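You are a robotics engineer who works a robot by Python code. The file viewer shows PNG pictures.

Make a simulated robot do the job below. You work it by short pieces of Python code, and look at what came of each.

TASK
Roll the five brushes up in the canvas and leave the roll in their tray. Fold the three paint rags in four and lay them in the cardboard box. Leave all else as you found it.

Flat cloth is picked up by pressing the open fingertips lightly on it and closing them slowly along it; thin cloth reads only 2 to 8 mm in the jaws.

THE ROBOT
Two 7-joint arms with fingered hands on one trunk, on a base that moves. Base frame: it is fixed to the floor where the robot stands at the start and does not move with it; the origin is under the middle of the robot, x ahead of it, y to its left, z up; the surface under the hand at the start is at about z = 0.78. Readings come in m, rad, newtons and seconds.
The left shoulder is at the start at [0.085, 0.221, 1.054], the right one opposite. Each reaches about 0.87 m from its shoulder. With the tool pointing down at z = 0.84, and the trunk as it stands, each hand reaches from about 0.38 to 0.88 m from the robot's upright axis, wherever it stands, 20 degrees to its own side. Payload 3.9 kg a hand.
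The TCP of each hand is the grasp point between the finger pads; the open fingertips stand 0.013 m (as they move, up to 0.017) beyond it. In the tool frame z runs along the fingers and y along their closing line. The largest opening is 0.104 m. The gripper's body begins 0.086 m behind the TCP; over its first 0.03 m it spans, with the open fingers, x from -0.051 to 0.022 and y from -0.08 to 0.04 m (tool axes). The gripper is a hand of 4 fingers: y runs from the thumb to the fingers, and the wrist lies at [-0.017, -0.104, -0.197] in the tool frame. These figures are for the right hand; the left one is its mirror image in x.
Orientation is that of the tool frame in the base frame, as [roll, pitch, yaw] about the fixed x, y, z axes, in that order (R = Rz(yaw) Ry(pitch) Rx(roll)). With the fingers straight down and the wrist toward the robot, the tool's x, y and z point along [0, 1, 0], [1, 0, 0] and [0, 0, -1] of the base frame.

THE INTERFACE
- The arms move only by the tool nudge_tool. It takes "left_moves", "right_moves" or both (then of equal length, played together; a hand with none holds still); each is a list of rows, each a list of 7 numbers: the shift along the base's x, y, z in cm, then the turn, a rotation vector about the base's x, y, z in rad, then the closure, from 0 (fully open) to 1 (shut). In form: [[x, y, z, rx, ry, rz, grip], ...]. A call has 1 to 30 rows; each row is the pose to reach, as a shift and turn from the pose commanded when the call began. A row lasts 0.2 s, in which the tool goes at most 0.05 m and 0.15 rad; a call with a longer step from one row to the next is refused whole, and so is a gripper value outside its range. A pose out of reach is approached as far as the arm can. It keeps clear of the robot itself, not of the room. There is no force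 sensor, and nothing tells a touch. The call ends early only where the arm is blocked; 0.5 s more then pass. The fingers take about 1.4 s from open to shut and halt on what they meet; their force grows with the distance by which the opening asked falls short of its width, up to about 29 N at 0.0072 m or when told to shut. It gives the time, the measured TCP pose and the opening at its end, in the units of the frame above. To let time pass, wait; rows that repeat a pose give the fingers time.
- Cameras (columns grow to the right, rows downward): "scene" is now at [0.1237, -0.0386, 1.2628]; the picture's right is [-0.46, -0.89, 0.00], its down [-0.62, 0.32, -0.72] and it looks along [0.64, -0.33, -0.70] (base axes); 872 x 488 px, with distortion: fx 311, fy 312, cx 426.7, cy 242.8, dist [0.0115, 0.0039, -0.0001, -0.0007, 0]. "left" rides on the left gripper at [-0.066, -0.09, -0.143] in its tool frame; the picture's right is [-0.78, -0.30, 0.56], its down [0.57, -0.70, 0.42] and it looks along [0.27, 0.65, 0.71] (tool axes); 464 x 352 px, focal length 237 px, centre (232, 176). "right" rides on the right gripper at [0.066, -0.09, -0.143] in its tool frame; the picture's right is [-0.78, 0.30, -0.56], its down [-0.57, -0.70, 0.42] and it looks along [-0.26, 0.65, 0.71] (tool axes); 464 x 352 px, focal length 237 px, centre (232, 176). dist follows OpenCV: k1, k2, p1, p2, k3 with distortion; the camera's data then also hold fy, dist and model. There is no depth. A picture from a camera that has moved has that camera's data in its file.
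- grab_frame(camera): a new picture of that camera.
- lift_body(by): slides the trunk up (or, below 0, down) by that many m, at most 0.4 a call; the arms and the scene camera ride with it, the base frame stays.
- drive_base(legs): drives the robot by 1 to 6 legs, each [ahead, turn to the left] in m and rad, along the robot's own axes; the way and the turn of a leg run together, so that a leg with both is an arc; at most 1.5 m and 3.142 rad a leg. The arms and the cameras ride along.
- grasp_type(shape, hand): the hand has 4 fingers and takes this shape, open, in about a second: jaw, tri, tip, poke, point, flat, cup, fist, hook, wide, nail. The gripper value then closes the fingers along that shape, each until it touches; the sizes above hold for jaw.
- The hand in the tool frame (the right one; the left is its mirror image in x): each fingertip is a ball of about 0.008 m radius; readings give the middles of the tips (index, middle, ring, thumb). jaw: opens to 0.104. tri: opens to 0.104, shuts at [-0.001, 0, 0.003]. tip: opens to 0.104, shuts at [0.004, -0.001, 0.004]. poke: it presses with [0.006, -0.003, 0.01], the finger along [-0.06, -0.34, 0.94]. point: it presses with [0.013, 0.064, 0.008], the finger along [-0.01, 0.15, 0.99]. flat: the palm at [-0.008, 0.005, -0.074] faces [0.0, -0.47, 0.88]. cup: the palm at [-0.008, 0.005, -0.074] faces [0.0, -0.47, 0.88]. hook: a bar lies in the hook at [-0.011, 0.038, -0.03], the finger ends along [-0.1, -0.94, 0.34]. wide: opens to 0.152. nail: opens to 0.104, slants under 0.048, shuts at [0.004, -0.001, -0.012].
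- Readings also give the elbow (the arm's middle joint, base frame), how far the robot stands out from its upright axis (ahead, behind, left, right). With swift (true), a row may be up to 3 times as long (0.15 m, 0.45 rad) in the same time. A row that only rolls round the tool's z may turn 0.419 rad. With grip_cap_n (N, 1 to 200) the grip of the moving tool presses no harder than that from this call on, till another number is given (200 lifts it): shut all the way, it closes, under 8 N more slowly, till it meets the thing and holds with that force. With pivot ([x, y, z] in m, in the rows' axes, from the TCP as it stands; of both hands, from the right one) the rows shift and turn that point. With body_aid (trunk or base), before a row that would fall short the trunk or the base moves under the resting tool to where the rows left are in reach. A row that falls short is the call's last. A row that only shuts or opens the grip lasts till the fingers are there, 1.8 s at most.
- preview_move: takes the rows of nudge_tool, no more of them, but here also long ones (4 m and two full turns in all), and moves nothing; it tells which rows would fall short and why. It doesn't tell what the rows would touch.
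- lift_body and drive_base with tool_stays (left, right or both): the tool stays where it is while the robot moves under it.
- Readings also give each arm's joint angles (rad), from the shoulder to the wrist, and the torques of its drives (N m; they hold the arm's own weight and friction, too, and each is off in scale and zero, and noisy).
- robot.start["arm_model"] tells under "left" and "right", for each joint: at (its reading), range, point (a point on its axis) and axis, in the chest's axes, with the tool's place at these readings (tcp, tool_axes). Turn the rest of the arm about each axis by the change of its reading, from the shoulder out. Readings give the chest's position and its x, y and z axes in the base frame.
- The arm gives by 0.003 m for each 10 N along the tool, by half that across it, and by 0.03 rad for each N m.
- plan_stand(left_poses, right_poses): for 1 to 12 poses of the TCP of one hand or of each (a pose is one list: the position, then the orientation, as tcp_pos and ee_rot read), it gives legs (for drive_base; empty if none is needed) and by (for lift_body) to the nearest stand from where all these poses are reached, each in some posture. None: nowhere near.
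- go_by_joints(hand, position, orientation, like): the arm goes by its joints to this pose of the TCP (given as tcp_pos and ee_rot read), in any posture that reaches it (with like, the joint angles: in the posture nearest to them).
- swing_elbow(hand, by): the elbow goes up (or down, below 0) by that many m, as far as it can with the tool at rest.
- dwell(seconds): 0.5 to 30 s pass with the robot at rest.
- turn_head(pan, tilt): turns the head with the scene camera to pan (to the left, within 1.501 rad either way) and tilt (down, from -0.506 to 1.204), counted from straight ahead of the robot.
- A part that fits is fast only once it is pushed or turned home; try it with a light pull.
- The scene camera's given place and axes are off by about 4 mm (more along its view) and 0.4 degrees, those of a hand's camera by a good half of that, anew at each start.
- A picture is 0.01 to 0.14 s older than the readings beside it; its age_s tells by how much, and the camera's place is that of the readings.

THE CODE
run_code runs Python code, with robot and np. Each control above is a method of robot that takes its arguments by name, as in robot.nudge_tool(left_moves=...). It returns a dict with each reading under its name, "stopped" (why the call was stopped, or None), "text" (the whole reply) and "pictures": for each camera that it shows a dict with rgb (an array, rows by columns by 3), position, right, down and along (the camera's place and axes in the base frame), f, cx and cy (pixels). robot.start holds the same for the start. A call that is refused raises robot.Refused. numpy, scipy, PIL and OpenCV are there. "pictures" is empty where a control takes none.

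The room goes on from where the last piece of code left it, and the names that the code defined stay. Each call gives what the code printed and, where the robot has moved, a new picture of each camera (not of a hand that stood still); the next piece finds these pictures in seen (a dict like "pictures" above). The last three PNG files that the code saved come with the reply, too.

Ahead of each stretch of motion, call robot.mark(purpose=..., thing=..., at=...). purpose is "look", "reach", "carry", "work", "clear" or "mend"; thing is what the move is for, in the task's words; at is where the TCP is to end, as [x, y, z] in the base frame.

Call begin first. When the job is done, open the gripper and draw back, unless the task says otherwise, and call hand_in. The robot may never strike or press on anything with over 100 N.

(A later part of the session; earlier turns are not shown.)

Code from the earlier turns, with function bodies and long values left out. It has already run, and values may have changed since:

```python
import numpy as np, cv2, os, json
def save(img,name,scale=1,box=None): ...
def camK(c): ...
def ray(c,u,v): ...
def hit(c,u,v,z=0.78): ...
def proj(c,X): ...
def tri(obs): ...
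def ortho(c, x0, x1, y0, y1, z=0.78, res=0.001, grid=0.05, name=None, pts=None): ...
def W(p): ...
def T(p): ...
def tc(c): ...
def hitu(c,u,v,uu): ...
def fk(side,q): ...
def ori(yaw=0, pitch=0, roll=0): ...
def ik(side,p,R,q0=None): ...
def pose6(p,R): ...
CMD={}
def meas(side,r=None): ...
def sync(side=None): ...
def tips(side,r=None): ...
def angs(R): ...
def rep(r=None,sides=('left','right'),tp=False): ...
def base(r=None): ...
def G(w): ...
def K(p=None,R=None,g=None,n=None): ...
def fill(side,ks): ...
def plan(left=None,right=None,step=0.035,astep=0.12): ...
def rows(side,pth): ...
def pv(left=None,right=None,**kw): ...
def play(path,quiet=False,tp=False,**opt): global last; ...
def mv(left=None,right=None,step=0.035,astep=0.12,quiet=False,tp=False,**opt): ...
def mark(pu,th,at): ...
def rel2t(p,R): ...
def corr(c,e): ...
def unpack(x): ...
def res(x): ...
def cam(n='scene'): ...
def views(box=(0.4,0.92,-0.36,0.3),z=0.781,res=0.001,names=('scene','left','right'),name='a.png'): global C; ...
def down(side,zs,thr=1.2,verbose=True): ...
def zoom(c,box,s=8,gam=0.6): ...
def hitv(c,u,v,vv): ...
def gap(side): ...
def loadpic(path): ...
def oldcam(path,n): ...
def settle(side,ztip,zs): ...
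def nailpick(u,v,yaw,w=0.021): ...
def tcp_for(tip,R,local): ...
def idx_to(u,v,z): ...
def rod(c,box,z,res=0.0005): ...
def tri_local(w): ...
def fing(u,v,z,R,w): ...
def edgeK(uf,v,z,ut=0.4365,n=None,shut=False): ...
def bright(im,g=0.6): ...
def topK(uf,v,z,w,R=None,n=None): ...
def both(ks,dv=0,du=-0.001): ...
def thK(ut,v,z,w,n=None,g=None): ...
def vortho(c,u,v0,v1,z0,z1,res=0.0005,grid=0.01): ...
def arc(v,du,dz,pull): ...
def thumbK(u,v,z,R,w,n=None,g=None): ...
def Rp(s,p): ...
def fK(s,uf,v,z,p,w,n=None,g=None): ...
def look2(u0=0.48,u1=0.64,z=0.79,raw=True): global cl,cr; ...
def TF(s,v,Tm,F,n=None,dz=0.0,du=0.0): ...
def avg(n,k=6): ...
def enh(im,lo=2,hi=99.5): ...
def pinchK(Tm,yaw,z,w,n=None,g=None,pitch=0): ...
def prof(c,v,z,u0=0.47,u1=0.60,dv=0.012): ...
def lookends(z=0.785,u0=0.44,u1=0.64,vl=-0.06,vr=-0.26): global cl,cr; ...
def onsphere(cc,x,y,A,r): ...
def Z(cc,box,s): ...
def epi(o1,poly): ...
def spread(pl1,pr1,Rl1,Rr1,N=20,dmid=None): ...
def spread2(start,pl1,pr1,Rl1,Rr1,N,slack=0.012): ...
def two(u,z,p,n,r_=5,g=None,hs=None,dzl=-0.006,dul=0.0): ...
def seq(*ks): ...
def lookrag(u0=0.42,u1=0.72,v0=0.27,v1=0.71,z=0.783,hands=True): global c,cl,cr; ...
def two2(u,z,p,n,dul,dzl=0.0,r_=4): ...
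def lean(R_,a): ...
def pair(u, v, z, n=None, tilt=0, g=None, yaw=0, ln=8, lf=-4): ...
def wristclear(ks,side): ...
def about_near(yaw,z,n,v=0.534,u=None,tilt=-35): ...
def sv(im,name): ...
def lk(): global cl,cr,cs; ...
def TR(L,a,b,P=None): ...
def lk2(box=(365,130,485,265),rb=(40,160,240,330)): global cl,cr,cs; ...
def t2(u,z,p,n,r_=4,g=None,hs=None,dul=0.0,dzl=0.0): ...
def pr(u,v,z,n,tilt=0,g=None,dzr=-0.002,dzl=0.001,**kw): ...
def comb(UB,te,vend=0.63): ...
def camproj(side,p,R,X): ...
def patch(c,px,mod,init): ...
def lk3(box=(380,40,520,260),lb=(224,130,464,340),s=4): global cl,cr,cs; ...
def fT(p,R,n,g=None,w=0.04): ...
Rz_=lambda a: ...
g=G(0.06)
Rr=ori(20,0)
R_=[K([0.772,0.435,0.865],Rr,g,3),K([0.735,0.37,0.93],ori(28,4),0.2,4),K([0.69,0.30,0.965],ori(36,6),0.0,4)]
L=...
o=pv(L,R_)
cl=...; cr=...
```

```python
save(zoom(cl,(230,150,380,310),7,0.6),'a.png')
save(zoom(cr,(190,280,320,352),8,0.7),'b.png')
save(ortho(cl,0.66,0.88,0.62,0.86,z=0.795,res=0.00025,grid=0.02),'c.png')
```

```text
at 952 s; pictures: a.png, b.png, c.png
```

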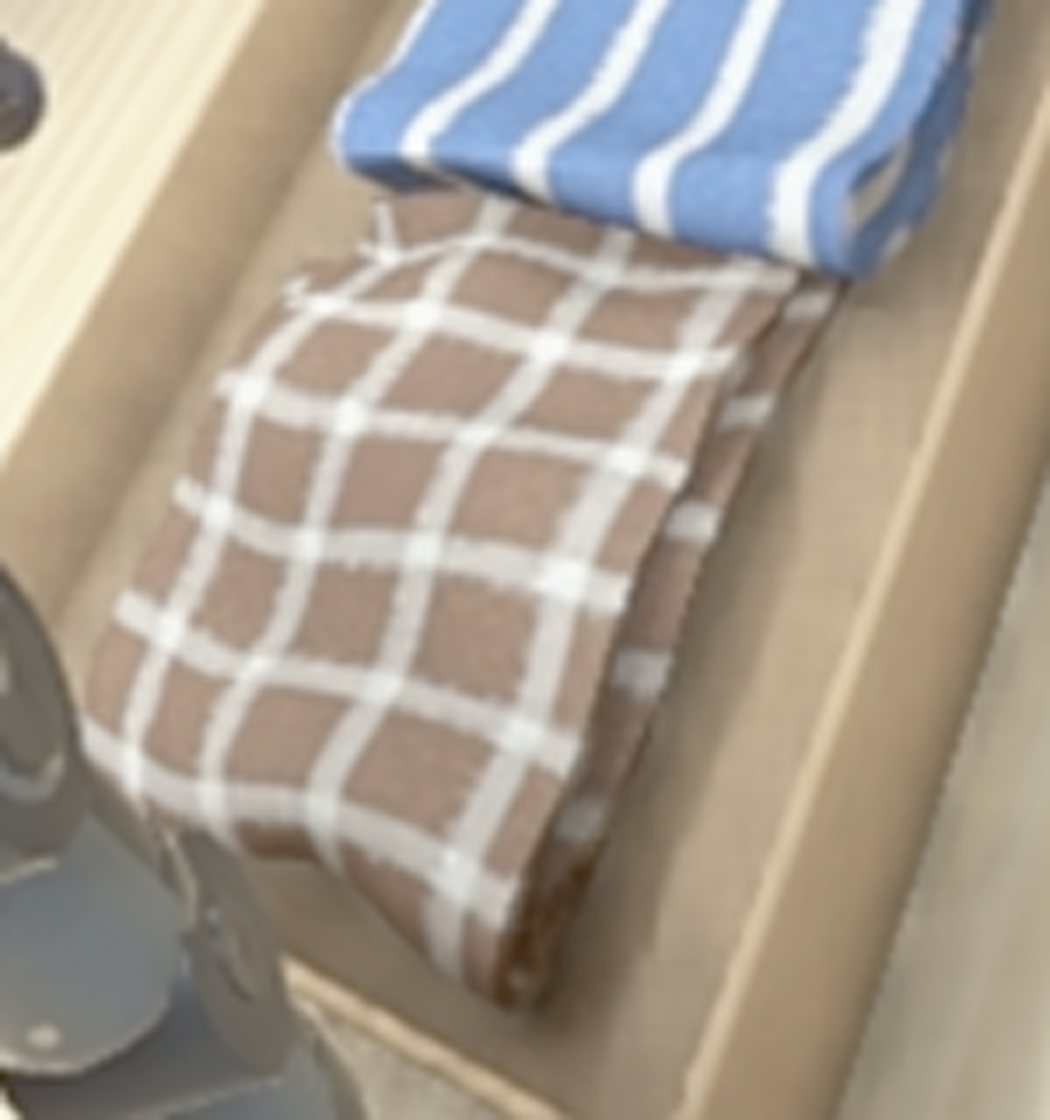

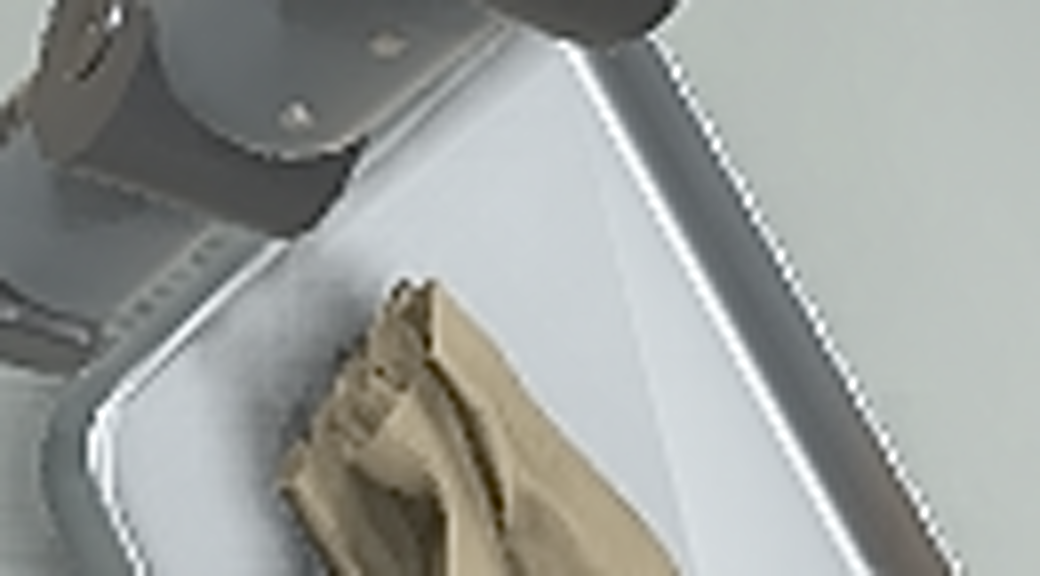

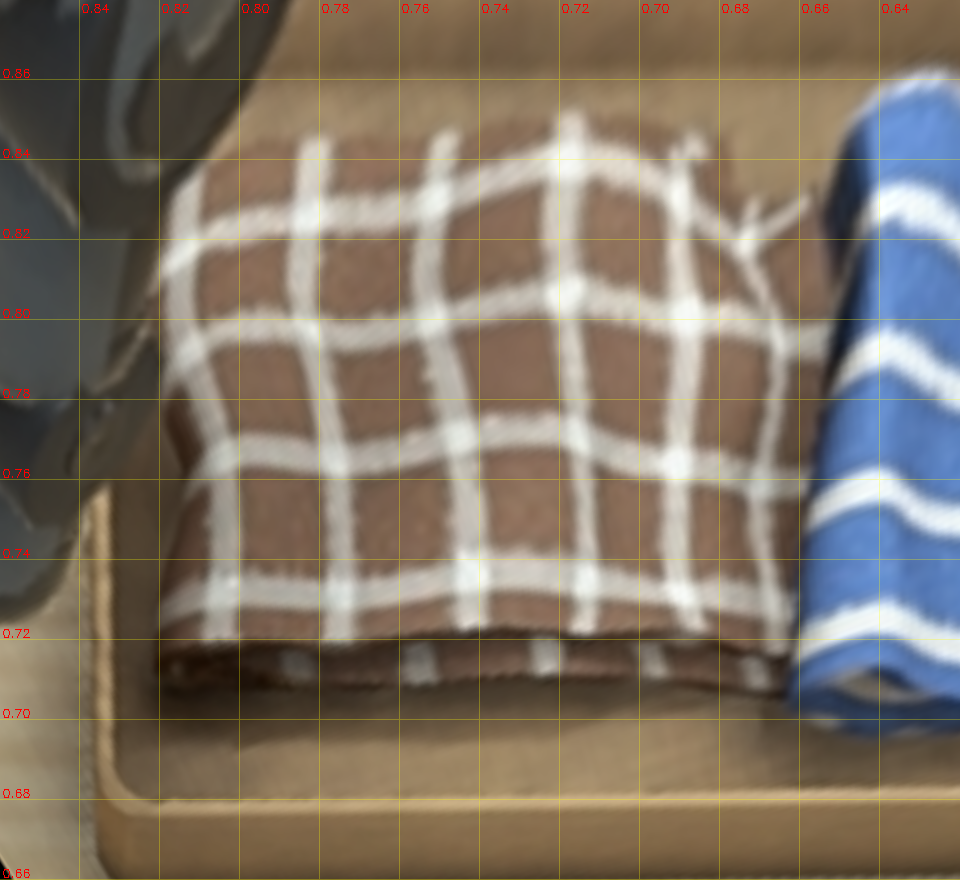

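```python
mark('clear','rags and roll',[0.55,0.30,0.965])
last=robot.drive_base(legs=[[-0.14,0]]); print(last['stopped']); sync(); print(base(),meas('left')[0],meas('right')[0])
cs=avg('scene',10);cr=avg('right',10)
save(cs['rgb'],'a.png',scale=3,box=(230,100,780,290))
save(bright(cr['rgb'],0.8),'b.png',scale=2)
```

```text
None
[0.0447 0.4721 0.0044] [0.5373 0.8109 0.9748] [0.546  0.3017 0.9641]
at 954 s; pictures: scene, right, left, a.png, b.png
```

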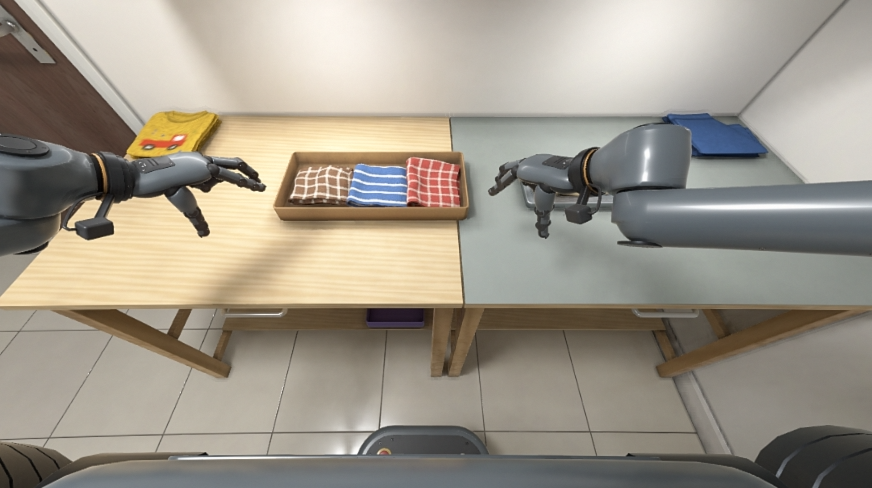

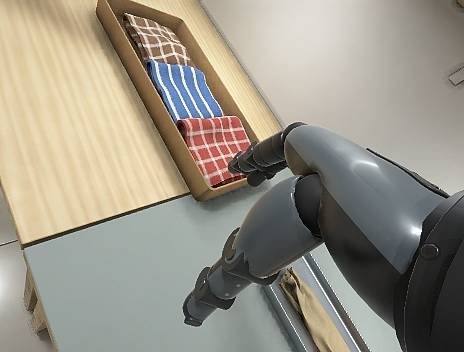

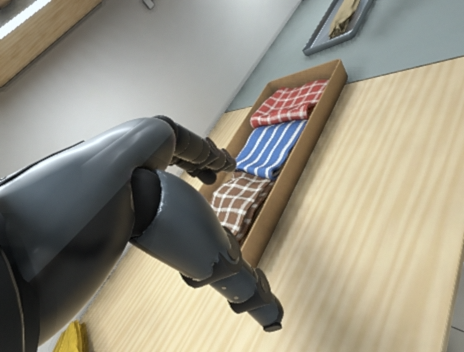

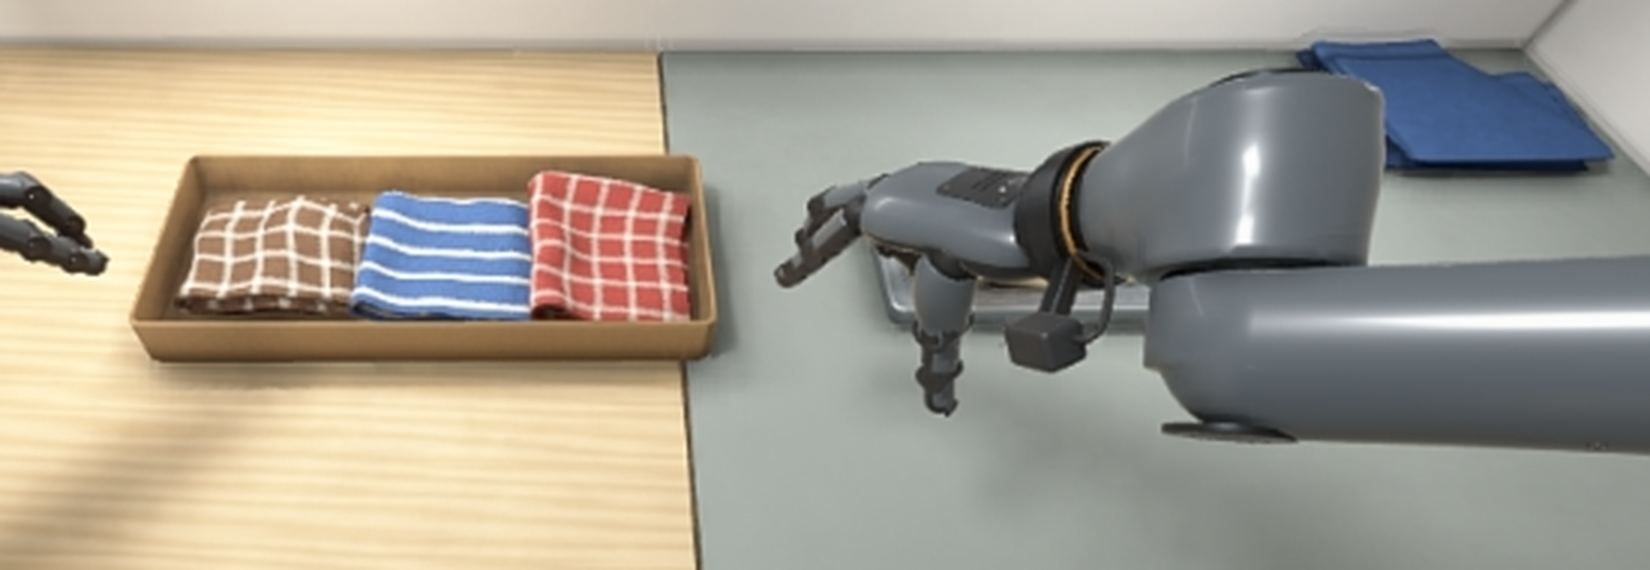

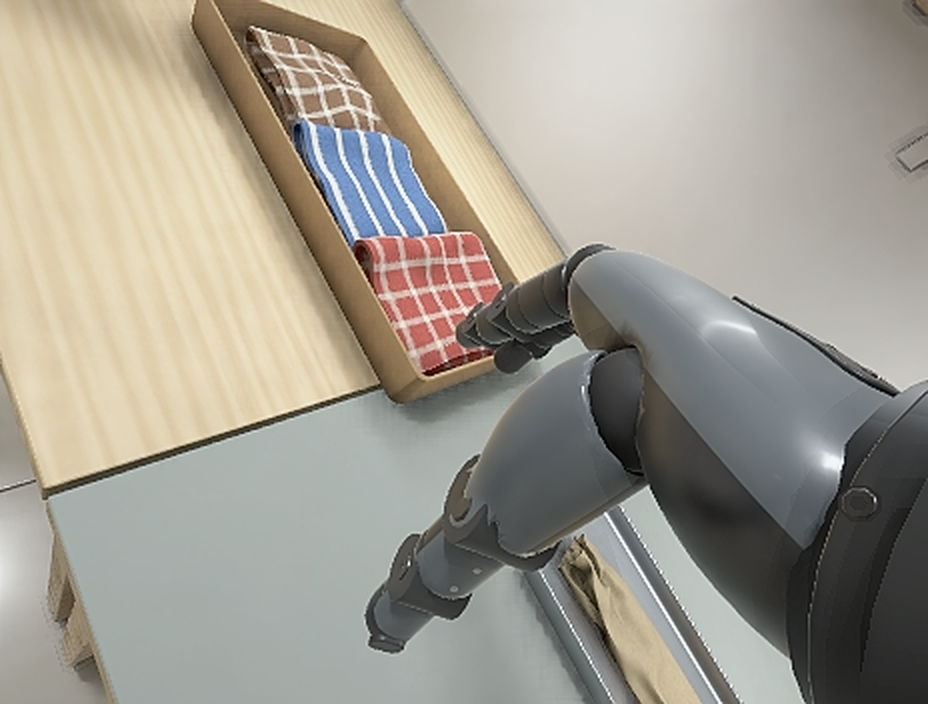

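Request:
hand_in()

```text
Handed in.
```

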